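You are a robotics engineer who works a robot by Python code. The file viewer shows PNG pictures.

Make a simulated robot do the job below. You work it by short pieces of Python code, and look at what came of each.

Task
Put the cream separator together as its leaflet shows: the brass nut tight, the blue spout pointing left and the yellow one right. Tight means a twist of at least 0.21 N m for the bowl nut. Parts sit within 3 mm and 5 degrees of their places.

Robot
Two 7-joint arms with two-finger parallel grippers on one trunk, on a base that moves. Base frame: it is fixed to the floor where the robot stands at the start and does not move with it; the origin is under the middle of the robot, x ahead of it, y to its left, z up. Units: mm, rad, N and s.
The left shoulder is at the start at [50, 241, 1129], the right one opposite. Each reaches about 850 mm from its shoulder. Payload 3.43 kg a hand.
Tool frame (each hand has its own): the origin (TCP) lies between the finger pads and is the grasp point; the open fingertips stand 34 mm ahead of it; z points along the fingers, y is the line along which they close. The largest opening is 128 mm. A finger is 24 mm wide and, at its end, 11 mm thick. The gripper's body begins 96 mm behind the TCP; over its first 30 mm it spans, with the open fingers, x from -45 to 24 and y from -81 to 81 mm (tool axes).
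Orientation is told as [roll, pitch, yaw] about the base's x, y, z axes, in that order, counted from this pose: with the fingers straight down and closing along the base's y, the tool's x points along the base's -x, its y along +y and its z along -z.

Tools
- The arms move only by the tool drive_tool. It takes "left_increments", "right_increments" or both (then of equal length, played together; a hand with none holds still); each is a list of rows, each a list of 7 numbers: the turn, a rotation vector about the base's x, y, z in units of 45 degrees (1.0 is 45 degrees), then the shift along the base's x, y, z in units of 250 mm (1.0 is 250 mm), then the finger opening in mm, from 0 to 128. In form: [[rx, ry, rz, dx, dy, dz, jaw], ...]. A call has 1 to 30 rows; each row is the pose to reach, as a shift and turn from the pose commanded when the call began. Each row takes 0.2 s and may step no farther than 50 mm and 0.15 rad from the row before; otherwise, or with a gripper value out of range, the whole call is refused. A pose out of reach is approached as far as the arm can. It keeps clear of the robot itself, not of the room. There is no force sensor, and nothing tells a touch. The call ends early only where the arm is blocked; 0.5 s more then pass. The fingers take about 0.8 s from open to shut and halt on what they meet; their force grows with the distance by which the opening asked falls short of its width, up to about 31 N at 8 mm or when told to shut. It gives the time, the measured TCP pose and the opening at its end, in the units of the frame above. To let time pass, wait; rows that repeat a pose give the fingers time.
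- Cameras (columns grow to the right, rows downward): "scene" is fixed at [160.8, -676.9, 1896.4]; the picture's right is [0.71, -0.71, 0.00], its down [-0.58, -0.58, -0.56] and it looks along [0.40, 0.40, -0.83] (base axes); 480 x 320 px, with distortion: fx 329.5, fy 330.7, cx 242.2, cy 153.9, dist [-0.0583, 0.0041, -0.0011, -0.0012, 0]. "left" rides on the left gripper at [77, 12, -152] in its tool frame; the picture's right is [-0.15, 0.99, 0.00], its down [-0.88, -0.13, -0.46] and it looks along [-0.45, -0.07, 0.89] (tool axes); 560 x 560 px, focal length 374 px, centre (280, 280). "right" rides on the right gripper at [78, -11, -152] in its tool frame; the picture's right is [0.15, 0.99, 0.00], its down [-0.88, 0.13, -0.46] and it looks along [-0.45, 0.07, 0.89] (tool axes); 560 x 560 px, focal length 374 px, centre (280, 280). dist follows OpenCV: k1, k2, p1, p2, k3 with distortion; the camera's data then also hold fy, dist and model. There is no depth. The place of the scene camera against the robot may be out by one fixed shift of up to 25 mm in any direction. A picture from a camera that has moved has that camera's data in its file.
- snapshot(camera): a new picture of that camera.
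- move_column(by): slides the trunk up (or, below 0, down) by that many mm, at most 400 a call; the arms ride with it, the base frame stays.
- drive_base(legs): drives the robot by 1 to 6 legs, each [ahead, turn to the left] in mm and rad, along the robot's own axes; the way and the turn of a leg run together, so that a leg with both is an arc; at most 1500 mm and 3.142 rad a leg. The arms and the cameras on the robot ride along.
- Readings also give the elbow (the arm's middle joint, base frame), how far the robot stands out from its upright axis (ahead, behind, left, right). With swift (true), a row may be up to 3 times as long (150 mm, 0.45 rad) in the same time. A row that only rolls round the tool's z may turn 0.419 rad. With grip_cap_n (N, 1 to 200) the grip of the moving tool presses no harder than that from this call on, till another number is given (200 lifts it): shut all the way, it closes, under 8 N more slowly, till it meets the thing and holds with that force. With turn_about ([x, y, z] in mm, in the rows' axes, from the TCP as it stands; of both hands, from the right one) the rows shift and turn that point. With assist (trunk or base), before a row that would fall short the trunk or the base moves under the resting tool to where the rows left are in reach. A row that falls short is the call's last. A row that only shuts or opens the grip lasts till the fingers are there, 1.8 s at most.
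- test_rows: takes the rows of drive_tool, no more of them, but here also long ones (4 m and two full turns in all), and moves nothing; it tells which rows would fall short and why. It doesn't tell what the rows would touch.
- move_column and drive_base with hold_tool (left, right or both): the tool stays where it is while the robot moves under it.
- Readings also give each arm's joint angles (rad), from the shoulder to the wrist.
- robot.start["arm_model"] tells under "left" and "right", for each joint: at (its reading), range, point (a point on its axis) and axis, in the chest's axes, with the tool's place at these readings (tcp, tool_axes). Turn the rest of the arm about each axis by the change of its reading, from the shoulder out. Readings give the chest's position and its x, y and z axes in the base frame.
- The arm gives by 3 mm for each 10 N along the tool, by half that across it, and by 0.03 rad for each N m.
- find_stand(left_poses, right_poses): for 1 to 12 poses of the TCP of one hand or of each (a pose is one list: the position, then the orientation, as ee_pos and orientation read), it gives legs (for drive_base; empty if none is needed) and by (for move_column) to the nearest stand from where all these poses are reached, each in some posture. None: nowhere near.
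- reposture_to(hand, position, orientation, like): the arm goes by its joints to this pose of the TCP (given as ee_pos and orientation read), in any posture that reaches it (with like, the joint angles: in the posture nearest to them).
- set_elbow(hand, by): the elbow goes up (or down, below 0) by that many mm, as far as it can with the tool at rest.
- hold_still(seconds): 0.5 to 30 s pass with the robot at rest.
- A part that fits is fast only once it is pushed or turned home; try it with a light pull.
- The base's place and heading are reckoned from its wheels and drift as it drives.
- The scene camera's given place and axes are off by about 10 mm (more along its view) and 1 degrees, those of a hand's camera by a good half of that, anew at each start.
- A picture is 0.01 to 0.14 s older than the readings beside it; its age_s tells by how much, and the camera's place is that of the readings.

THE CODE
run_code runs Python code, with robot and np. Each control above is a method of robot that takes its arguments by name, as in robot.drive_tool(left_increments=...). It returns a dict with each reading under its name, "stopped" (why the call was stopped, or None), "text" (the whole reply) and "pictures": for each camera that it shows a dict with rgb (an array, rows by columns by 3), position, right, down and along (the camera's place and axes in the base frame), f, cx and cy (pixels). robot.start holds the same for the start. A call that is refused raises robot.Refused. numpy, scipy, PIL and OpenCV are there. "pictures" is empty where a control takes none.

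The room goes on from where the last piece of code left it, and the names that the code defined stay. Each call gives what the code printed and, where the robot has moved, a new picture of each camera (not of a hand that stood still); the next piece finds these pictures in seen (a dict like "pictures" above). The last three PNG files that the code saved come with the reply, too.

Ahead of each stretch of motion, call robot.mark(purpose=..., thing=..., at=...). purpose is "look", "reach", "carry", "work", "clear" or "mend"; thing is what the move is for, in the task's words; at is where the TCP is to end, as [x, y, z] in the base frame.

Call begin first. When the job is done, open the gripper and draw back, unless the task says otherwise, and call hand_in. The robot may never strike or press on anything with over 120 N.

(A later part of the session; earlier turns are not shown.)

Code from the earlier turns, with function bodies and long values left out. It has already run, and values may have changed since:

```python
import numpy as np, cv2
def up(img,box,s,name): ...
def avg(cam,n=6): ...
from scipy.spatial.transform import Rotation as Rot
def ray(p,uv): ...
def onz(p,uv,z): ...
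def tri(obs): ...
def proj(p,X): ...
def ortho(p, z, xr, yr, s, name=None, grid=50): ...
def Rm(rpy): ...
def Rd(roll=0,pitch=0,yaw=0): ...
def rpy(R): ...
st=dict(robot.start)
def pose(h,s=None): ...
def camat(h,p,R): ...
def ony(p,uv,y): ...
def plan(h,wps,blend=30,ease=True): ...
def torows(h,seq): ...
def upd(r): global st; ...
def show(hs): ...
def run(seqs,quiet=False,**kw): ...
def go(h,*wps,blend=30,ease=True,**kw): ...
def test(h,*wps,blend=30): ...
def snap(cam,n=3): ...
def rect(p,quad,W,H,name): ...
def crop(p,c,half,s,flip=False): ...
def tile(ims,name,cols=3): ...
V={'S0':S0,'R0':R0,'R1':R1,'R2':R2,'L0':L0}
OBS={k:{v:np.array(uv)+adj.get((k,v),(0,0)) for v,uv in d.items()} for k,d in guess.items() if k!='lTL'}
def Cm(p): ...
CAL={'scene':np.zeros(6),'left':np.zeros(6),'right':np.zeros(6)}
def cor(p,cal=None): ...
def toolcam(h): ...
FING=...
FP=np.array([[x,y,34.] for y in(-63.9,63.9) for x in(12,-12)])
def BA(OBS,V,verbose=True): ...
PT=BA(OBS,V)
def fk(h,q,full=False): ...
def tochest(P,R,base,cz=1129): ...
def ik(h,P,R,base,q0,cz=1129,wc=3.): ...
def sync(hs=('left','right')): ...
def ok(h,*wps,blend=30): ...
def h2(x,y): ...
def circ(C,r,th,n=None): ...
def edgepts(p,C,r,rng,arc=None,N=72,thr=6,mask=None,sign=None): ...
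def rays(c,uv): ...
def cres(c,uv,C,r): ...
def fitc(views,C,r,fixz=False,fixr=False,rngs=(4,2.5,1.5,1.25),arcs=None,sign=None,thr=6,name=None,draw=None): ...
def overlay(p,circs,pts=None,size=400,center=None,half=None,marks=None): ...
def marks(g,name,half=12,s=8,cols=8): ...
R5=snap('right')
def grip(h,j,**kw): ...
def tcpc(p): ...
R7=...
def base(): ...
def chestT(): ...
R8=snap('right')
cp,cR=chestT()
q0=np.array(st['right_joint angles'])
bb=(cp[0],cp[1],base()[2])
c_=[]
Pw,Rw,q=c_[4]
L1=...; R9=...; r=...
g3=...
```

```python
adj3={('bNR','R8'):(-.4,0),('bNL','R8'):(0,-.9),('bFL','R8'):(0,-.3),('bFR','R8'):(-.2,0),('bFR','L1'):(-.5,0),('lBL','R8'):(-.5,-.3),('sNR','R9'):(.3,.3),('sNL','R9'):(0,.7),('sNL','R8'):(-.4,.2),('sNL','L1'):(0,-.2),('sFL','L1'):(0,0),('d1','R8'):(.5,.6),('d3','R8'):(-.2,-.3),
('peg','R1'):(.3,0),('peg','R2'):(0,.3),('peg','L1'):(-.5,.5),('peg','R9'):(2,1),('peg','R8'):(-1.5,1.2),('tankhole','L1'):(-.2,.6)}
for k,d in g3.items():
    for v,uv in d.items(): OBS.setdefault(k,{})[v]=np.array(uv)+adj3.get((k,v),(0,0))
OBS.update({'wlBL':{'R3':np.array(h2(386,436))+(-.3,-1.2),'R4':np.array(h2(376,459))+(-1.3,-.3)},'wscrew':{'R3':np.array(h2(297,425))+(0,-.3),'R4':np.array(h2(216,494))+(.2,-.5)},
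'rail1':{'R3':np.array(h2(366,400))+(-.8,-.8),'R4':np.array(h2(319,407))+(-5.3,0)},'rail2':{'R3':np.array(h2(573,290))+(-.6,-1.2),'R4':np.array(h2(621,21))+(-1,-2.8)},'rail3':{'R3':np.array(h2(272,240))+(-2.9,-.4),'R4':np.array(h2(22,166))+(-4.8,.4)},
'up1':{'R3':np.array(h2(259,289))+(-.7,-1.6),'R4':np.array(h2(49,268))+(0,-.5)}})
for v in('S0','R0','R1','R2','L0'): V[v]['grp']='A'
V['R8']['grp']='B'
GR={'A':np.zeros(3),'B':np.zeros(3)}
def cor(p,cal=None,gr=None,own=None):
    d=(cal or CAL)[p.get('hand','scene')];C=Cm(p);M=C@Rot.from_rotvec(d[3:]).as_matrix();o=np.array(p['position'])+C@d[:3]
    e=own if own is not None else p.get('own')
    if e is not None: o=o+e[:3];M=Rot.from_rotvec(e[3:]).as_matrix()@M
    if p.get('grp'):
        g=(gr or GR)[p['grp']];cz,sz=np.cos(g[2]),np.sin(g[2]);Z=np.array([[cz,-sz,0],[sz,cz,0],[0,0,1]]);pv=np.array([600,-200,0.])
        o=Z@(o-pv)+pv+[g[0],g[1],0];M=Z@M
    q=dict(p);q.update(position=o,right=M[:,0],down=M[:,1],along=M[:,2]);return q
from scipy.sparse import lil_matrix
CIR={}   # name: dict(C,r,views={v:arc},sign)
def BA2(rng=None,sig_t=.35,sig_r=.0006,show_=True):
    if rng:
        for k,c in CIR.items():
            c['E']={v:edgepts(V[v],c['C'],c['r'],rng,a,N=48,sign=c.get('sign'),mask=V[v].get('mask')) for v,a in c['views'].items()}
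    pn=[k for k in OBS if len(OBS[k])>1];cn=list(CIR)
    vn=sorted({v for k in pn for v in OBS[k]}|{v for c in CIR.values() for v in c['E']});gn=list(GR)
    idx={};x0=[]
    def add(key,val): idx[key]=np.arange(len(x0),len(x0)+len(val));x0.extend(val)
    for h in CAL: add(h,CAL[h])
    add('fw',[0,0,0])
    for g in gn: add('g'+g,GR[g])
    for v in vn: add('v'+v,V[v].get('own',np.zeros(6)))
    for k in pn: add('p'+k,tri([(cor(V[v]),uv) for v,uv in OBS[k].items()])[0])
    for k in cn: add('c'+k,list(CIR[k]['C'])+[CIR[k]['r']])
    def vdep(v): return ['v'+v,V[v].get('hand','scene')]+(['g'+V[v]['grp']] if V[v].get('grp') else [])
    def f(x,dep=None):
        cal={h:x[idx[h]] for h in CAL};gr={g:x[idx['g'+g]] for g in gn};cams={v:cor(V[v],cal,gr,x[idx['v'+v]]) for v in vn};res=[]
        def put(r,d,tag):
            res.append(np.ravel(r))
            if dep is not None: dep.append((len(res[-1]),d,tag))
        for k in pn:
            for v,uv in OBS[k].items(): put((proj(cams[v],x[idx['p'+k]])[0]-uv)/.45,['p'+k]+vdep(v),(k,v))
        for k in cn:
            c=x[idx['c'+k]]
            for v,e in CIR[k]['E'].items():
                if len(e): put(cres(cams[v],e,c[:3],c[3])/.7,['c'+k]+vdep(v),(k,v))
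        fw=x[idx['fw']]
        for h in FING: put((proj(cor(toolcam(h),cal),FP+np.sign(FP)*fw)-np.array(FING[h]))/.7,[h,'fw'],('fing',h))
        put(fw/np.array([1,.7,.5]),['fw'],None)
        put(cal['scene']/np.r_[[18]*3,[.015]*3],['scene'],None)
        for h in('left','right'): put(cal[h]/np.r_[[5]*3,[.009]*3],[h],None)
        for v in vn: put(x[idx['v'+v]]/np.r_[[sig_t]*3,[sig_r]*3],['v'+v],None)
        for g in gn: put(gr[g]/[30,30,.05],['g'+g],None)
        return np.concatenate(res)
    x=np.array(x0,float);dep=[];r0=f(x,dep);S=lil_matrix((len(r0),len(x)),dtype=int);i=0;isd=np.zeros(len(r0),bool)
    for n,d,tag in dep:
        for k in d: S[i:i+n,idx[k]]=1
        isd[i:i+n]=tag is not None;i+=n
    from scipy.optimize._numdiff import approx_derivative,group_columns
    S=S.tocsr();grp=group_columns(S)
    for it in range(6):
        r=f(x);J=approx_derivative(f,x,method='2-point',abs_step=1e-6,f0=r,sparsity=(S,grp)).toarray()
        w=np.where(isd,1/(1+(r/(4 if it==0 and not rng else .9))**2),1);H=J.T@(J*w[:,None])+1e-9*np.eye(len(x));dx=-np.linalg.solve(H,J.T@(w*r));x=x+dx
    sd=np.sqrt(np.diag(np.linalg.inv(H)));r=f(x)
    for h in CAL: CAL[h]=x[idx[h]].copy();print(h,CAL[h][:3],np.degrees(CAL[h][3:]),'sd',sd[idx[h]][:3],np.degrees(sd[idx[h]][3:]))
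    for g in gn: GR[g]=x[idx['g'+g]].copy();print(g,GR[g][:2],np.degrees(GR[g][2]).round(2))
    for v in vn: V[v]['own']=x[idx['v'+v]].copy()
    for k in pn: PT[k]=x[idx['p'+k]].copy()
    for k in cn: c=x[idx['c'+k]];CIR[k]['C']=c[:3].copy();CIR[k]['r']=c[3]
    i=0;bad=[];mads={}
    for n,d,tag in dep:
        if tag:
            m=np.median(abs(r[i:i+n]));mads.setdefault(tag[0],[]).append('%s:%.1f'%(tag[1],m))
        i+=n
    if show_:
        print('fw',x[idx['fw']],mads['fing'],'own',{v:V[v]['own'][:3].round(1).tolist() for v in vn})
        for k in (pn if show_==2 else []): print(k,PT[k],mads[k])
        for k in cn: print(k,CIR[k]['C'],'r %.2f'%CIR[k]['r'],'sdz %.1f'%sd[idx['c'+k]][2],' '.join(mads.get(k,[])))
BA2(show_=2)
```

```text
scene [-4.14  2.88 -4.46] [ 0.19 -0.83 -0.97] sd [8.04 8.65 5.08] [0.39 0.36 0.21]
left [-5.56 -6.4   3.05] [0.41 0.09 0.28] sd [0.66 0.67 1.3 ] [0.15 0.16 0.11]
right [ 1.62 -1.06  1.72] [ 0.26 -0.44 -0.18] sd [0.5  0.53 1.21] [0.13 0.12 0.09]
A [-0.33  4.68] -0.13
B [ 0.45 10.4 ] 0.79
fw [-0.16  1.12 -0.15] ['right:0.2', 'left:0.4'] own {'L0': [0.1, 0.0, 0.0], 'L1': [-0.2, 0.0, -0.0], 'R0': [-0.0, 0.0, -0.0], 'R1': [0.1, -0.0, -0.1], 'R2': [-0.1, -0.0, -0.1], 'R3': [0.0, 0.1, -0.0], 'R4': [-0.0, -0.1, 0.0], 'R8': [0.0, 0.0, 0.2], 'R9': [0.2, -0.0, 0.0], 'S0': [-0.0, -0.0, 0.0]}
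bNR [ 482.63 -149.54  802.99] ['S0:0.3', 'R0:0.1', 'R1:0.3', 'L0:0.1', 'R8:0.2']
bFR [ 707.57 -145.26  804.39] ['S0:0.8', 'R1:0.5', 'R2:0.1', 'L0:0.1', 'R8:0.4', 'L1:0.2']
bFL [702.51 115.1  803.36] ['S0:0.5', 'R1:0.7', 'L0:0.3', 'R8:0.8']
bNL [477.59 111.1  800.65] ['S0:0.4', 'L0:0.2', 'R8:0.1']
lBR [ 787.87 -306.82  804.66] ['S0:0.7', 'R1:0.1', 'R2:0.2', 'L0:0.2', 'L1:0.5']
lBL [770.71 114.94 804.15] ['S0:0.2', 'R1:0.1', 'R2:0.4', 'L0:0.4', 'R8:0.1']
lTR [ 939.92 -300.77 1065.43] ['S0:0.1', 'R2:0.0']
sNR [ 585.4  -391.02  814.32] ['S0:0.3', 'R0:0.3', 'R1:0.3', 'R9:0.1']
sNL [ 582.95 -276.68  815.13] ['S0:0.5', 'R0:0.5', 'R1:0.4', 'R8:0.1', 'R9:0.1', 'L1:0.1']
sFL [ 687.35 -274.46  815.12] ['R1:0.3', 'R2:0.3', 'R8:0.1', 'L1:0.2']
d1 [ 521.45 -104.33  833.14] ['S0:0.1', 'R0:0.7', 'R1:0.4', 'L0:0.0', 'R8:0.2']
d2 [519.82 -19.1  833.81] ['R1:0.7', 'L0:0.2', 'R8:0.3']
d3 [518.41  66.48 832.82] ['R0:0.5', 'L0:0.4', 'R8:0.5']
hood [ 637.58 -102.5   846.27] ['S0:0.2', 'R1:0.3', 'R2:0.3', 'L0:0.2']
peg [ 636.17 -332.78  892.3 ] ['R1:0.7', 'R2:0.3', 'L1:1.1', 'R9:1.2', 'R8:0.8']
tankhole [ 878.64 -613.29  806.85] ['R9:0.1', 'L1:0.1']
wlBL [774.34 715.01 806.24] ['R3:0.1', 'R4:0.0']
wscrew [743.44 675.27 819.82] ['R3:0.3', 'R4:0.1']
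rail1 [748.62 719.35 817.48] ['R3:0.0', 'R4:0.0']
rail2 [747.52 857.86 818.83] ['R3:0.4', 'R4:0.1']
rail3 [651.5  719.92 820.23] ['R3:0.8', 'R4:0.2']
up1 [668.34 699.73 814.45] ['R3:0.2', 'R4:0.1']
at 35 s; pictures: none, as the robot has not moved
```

```python
def T2(**kw): return tri([(cor(V[v]),h2(*uv)) for v,uv in kw.items()])[0]
print('red rim',T2(R1=(408,397),L1=(328,360),R9=(953,733)))
print('ring',T2(R1=(936,386),L1=(957,274),R8=(652,438),L0=(2*289.6,2*328.3)))
print('stem top',T2(R8=(824,404),L0=(2*359.3,2*346.5)))
print('blue',T2(R9=(779,314),R1=(132,80)),'hole',T2(R9=(766,313),R1=(155,95)))
print('white',T2(R1=(347,587),R2=(2*155.5,2*196),L1=(346,694)),'hole',T2(R1=(351,575),R2=(2*159.5,2*192.5),L1=(345,680)))
def fv(vs,C,r,name,D,**kw):
    arcs=kw.pop('arcs',None)
    return fitc([V[v] for v in vs],C,r,name=name,draw=D,arcs=arcs,**kw)
D=[]
a=fv(['R1','R2','L1','R9'],(636,-333,940),64,'red out',D,rngs=(6,4,2,1.25))
b=fv(['R1','L1','R8','L0'],(642,-16,818),32,'ring out',D,sign=1)
b2=fv(['R1','L1','R8','L0'],b[0],27,'ring in',D,sign=-1)
tile(D,'a.png',4)
D=[]
c1=fv(['R1','R2','L1','L0'],(637.6,-102.5,846),14,'hood neck',D)
c2=fv(['R1','R8','L0','R0'],(521.5,-104.3,833),12,'d1 hub',D)
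c3=fv(['R1','R8','L0','L1'],(640,69,818),35,'bowl shoulder',D)
tile(D,'b.png',4)
```

```text
red rim [ 632.27 -333.32  910.75]
ring [649.23 -15.51 816.27]
stem top [649.91  69.23 874.29]
blue [ 519.3  -482.09  818.82] hole [ 525.49 -481.61  802.01]
white [ 879.12 -422.78  810.31] hole [ 871.43 -419.26  805.93]
red out C [ 636.73 -334.34  940.8 ] r 63.09 n [27, 13, 25, 17] inl 35 mad 0.71
ring out C [650.14 -16.88 817.01] r 35.72 n [60, 53, 55, 72] inl 192 mad 0.27
ring in C [649.9  -17.   817.07] r 28.40 n [48, 43, 49, 58] inl 153 mad 0.27
hood neck C [ 637.59 -102.7   846.47] r 15.64 n [65, 72, 72, 60] inl 250 mad 0.15
d1 hub C [ 521.44 -104.31  833.5 ] r 13.15 n [72, 71, 63, 70] inl 225 mad 0.18
bowl shoulder C [648.43  68.9  804.94] r 35.59 n [48, 50, 51, 31] inl 136 mad 0.25
at 35 s; pictures: a.png, b.png
```

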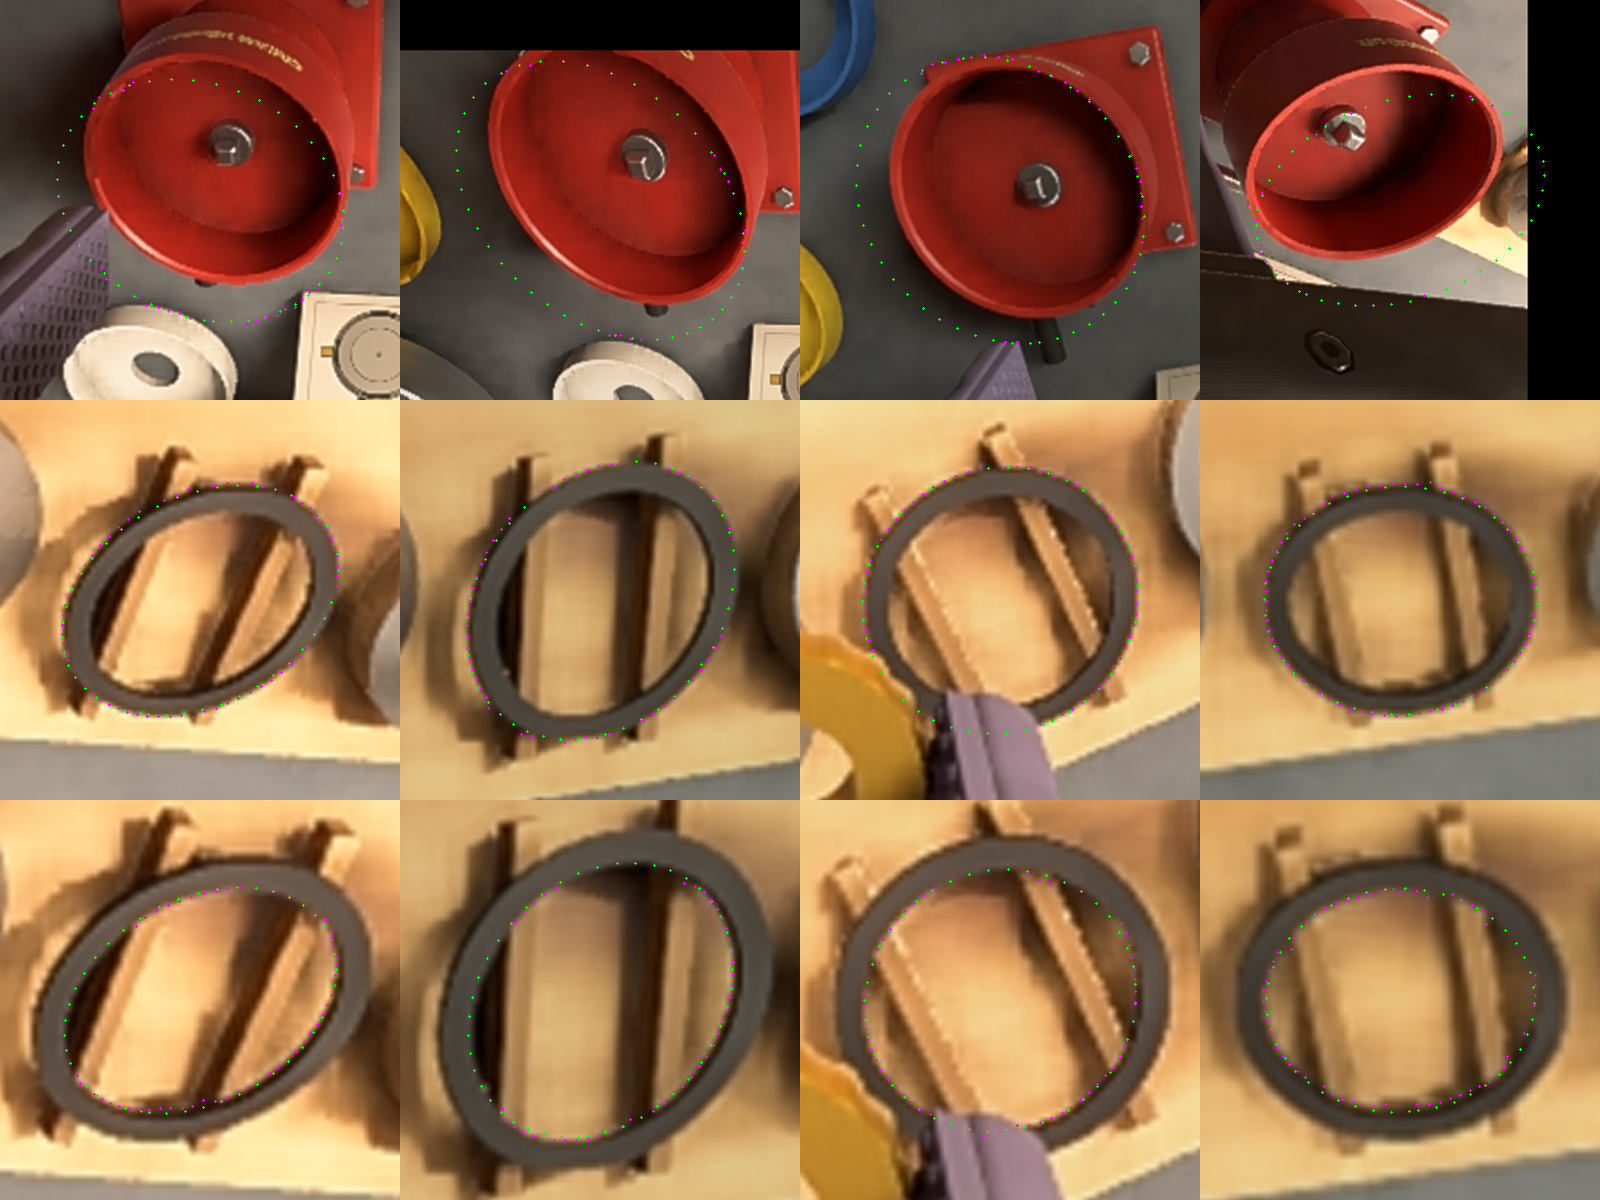

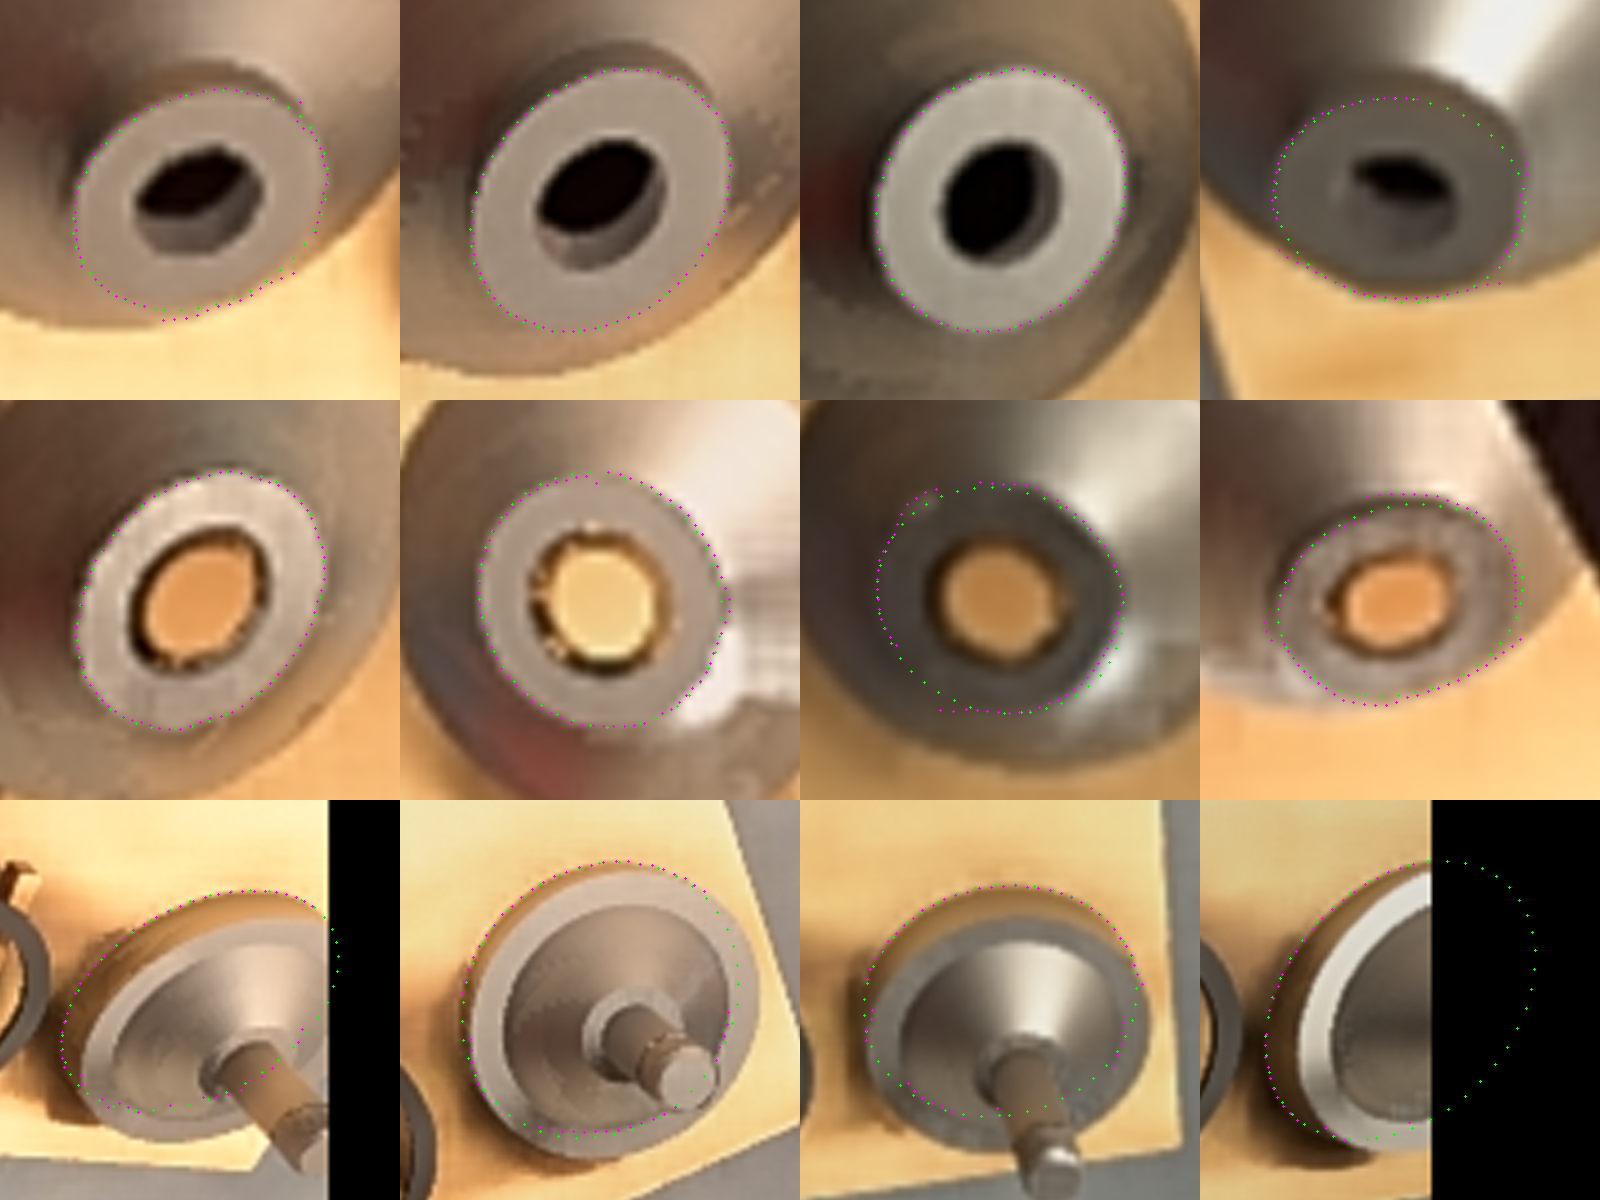

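```python
def addc(name,vs,C,r,D=None,arcs=None,**kw):
    C,r,E=fv(vs,C,r,name,D,arcs=arcs,**kw)
    CIR[name]=dict(C=C,r=r,views=dict(zip(vs,arcs or [None]*len(vs))),sign=kw.get('sign'));return C,r
D=[]
addc('red out',['R1','R2','L1','R9'],(636,-333,914),60,D,rngs=(4,2,1.25))
addc('red in',['R1','R2','L1','R9'],CIR['red out']['C'],56.5,D,rngs=(2,1.25),sign=1)
addc('collar',['R1','R2','L1','R9'],(636,-333,880),11,D,rngs=(3,2,1.25))
addc('red floor',['R1','R2','L1','R9'],(636,-333,872),56.5,D,rngs=(4,2,1.25),thr=1.5)
tile(D,'a.png',4)
D=[]
addc('bowl sh',['R1','R8','L0','L1'],(648.5,69,821),35.6,D,rngs=(2,1.25))
addc('bowl cone',['R1','R8','L0','L1'],CIR['bowl sh']['C'],28,D,rngs=(2,1.25))
addc('bowl top',['R1','R8','L0'],(648.5,69,842),10,D,rngs=(3,2,1.25));D.append(D[-1]*0)
addc('stem top',['R8','L0'],(649.5,69,875),6,D,rngs=(2,1.25))
tile(D,'b.png',4)
```

```text
red out C [ 637.38 -334.84  913.47] r 59.79 n [64, 60, 70, 61] inl 144 mad 0.37
red in C [ 636.16 -332.77  911.71] r 56.94 n [64, 60, 70, 65] inl 214 mad 0.24
collar C [ 636.29 -332.83  880.62] r 11.05 n [65, 67, 67, 69] inl 203 mad 0.23
red floor C [ 636.33 -333.76  875.53] r 55.55 n [64, 41, 64, 48] inl 106 mad 0.51
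bowl sh C [648.38  68.3  821.78] r 36.00 n [48, 70, 72, 33] inl 204 mad 0.12
bowl cone C [648.56  68.62 821.9 ] r 28.29 n [51, 67, 60, 31] inl 169 mad 0.13
bowl top C [650.66  67.58 837.45] r 9.66 n [65, 62, 43] inl 104 mad 0.38
stem top C [650.9   69.84 873.86] r 6.01 n [61, 43] inl 83 mad 0.11
at 35 s; pictures: a.png, b.png
```

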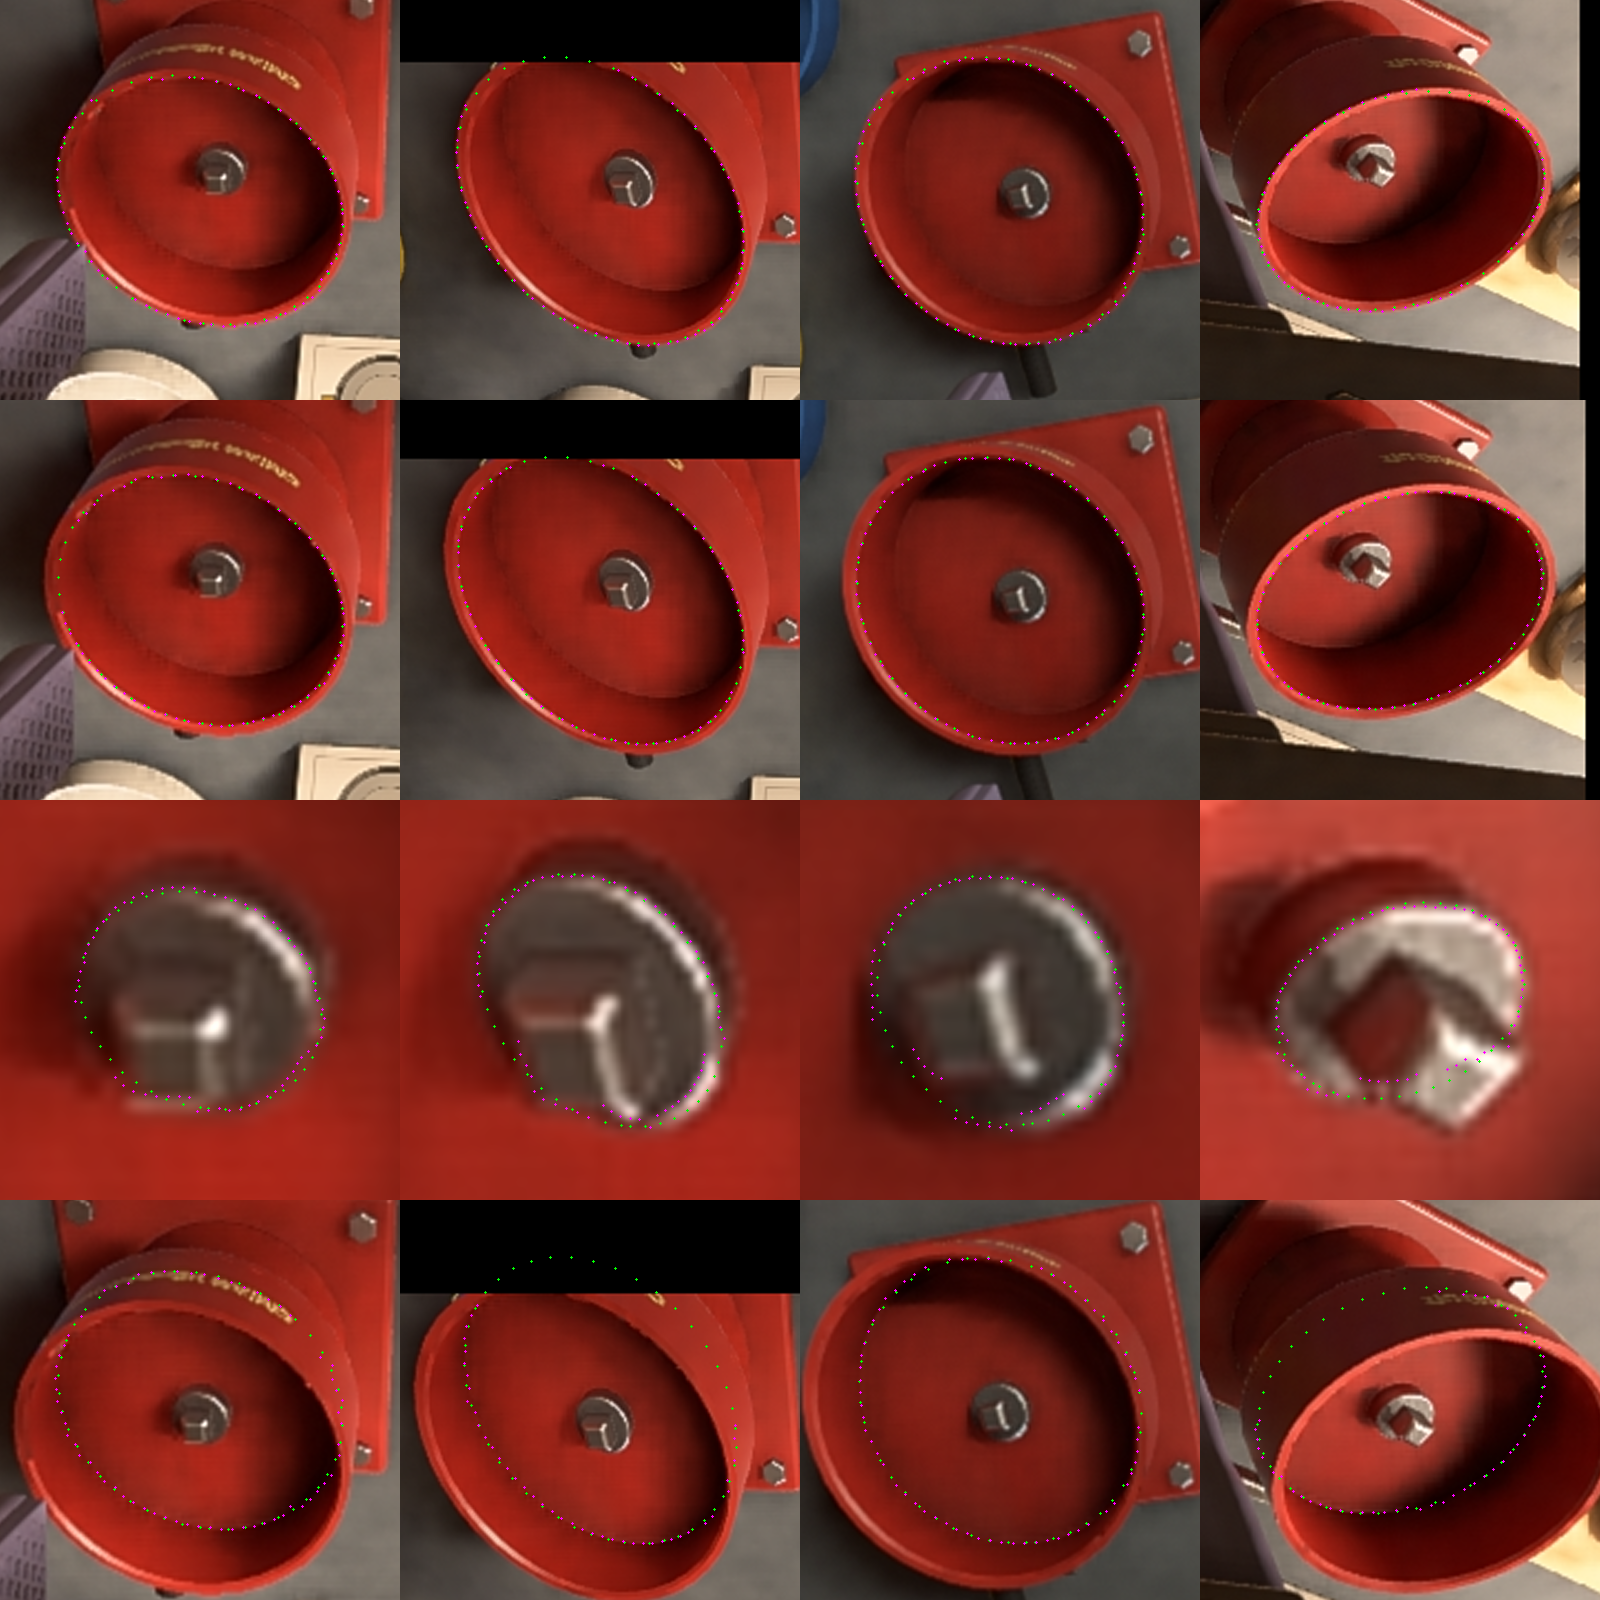

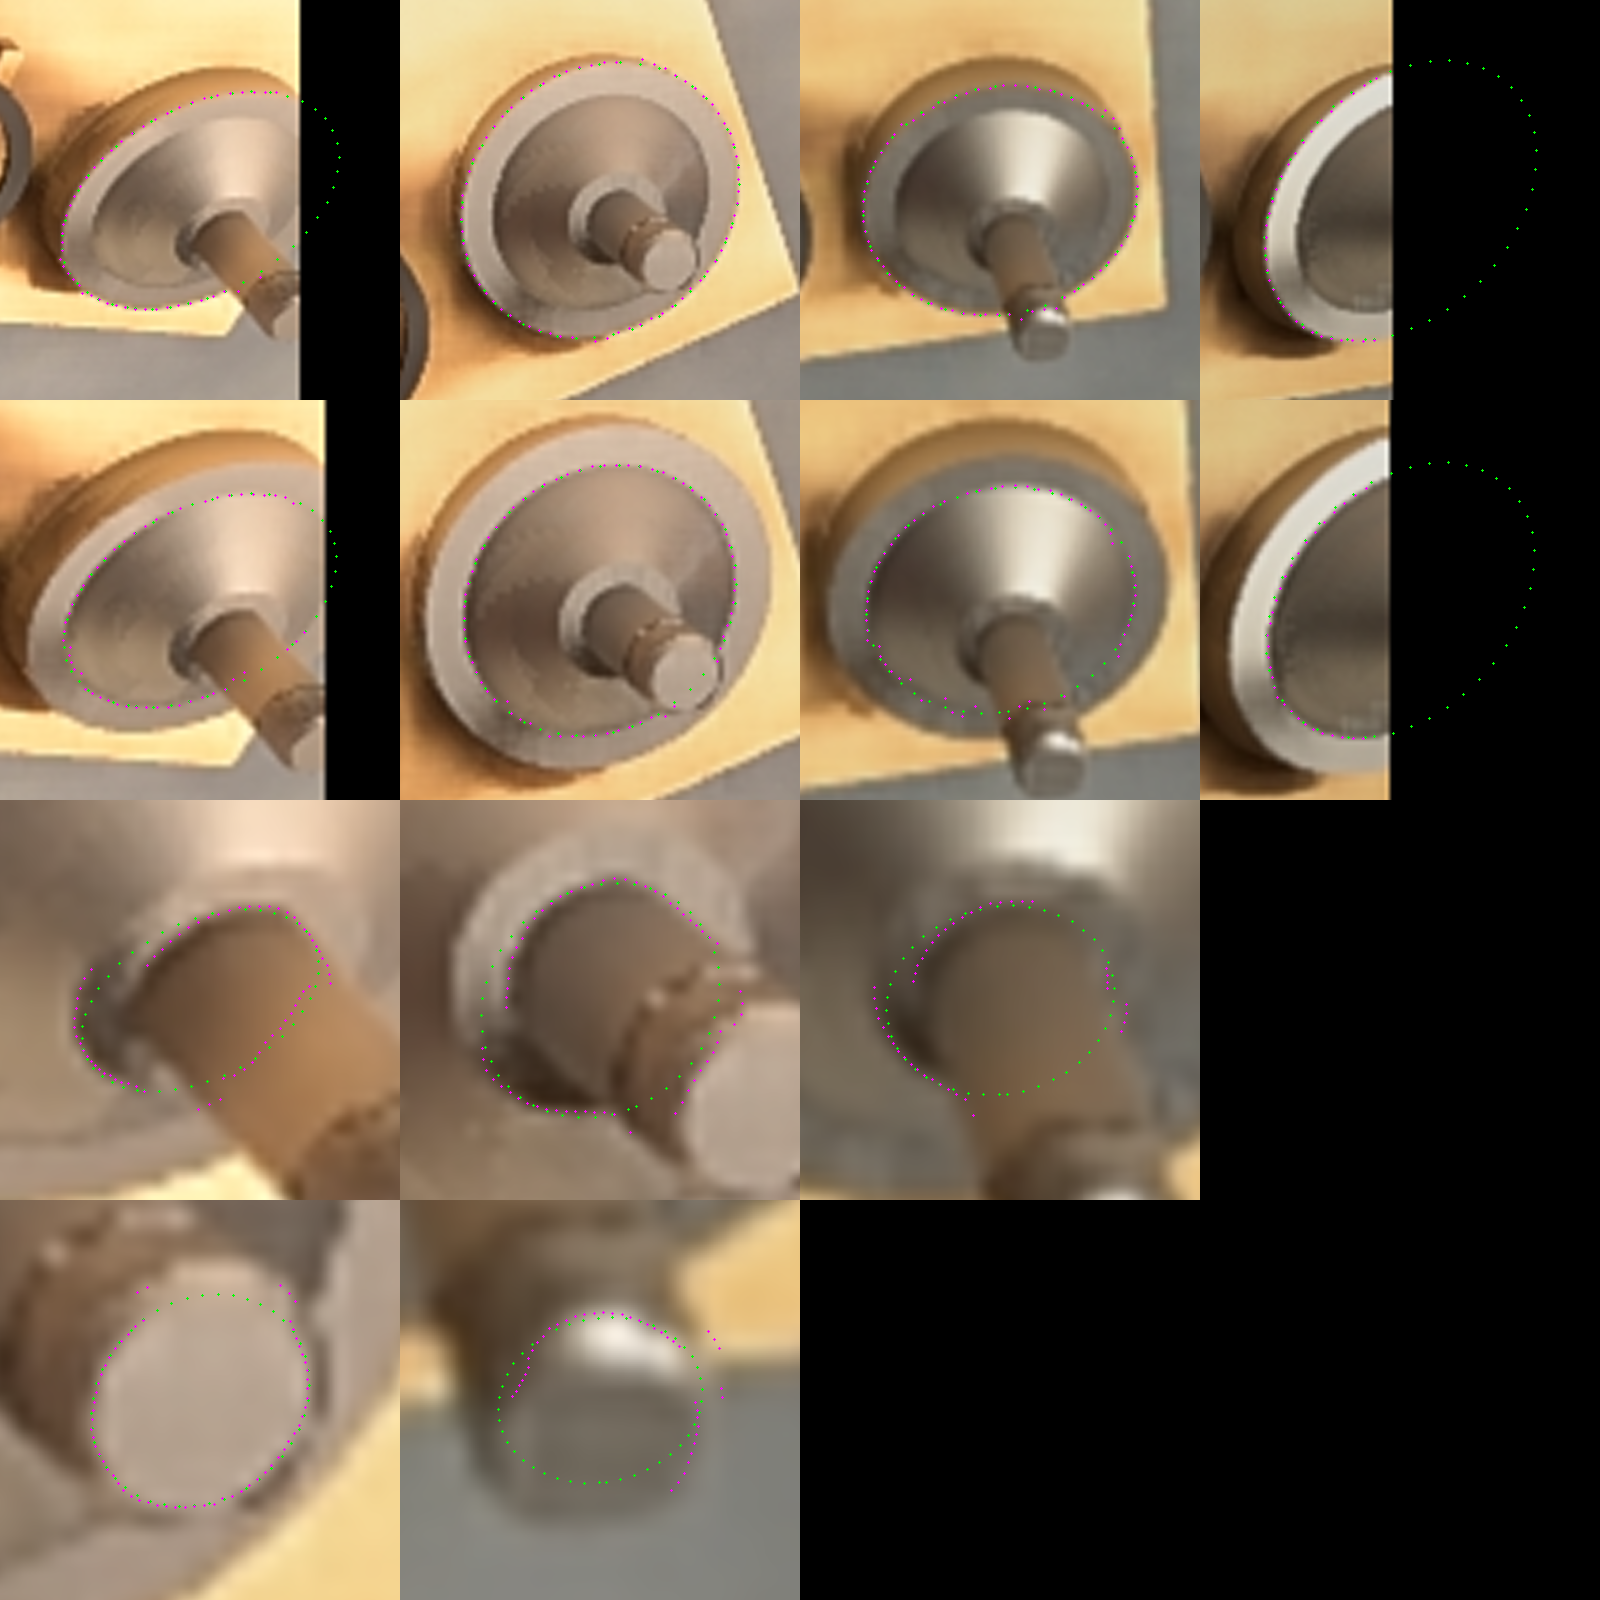

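```python
for k in('red out','red floor','bowl top','stem top'): CIR.pop(k)
addc('hood neck',['R1','R2','L1','L0'],(637.6,-102.5,846),15.6,rngs=(2,1.25))
addc('d1 hub',['R1','R8','L0'],(521.5,-104.3,833.5),13.1,rngs=(2,1.25))
addc('d2 hub',['R1','R8','L0'],(519.8,-19.1,833.5),13.1,rngs=(2,1.25))
addc('d3 hub',['R8','L0'],(518.4,66.5,833.5),13.1,rngs=(2,1.25))
D=[]
addc('d1 rim',['R1','R8','L0','L1'],(521.5,-104.3,814),28,D,rngs=(4,2,1.25))
addc('hood sk',['R1','R2','L0','L1'],(637.6,-102.5,817),35,D,rngs=(4,2,1.25))
addc('hood bot',['R1','R2','L0','L1'],(637.6,-102.5,804),36,D,rngs=(2,1.25),arcs=[[150,290]]*2+[[80,250],[170,310]])
addc('hood hole',['R1','R2','L1'],(637.6,-102.5,846.3),7.7,D,rngs=(2,1.25))
tile(D,'a.png',4)
D=[]
addc('blue hole',['R9','R1','L1'],(525.5,-481.6,803),40,D,rngs=(5,3,1.5));D.append(D[-1]*0)
addc('blue rim',['R9','R1','L1'],(525.5,-481.6,823),60,D,rngs=(5,3,1.5));D.append(D[-1]*0)
addc('yel hole',['R1','R2','L1'],(697,-570,803),26,D,rngs=(8,5,3,1.5));D.append(D[-1]*0)
addc('white hole',['R1','R2','L1'],(871,-419,805),18,D,rngs=(5,3,1.5));D.append(D[-1]*0)
tile(D,'b.png',4)
```

```text
hood neck C [ 637.59 -102.7   846.47] r 15.64 n [66, 72, 72, 60] inl 249 mad 0.14
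d1 hub C [ 521.43 -104.3   833.27] r 13.16 n [72, 71, 62] inl 185 mad 0.16
d2 hub C [519.8  -19.13 833.81] r 13.08 n [72, 70, 71] inl 198 mad 0.17
d3 hub C [518.54  66.34 832.56] r 13.23 n [62, 71] inl 114 mad 0.17
d1 rim C [ 521.52 -104.46  818.4 ] r 27.57 n [72, 70, 72, 38] inl 223 mad 0.17
hood sk C [ 637.55 -102.88  818.43] r 36.08 n [70, 56, 71, 70] inl 236 mad 0.16
hood bot C [ 637.08 -103.02  804.07] r 35.36 n [25, 12, 33, 22] inl 78 mad 0.12
hood hole C [ 637.86 -102.48  846.27] r 7.62 n [72, 72, 72] inl 215 mad 0.14
blue hole C [ 527.62 -481.28  806.21] r 38.92 n [72, 72, 49] inl 172 mad 0.19
blue rim C [ 528.43 -482.98  826.27] r 59.31 n [69, 44, 37] inl 88 mad 0.35
yel hole C [ 697.48 -569.69  808.15] r 27.74 n [72, 30, 50] inl 150 mad 0.09
white hole C [ 870.16 -417.86  809.02] r 17.96 n [69, 72, 71] inl 204 mad 0.10
at 35 s; pictures: a.png, b.png
```

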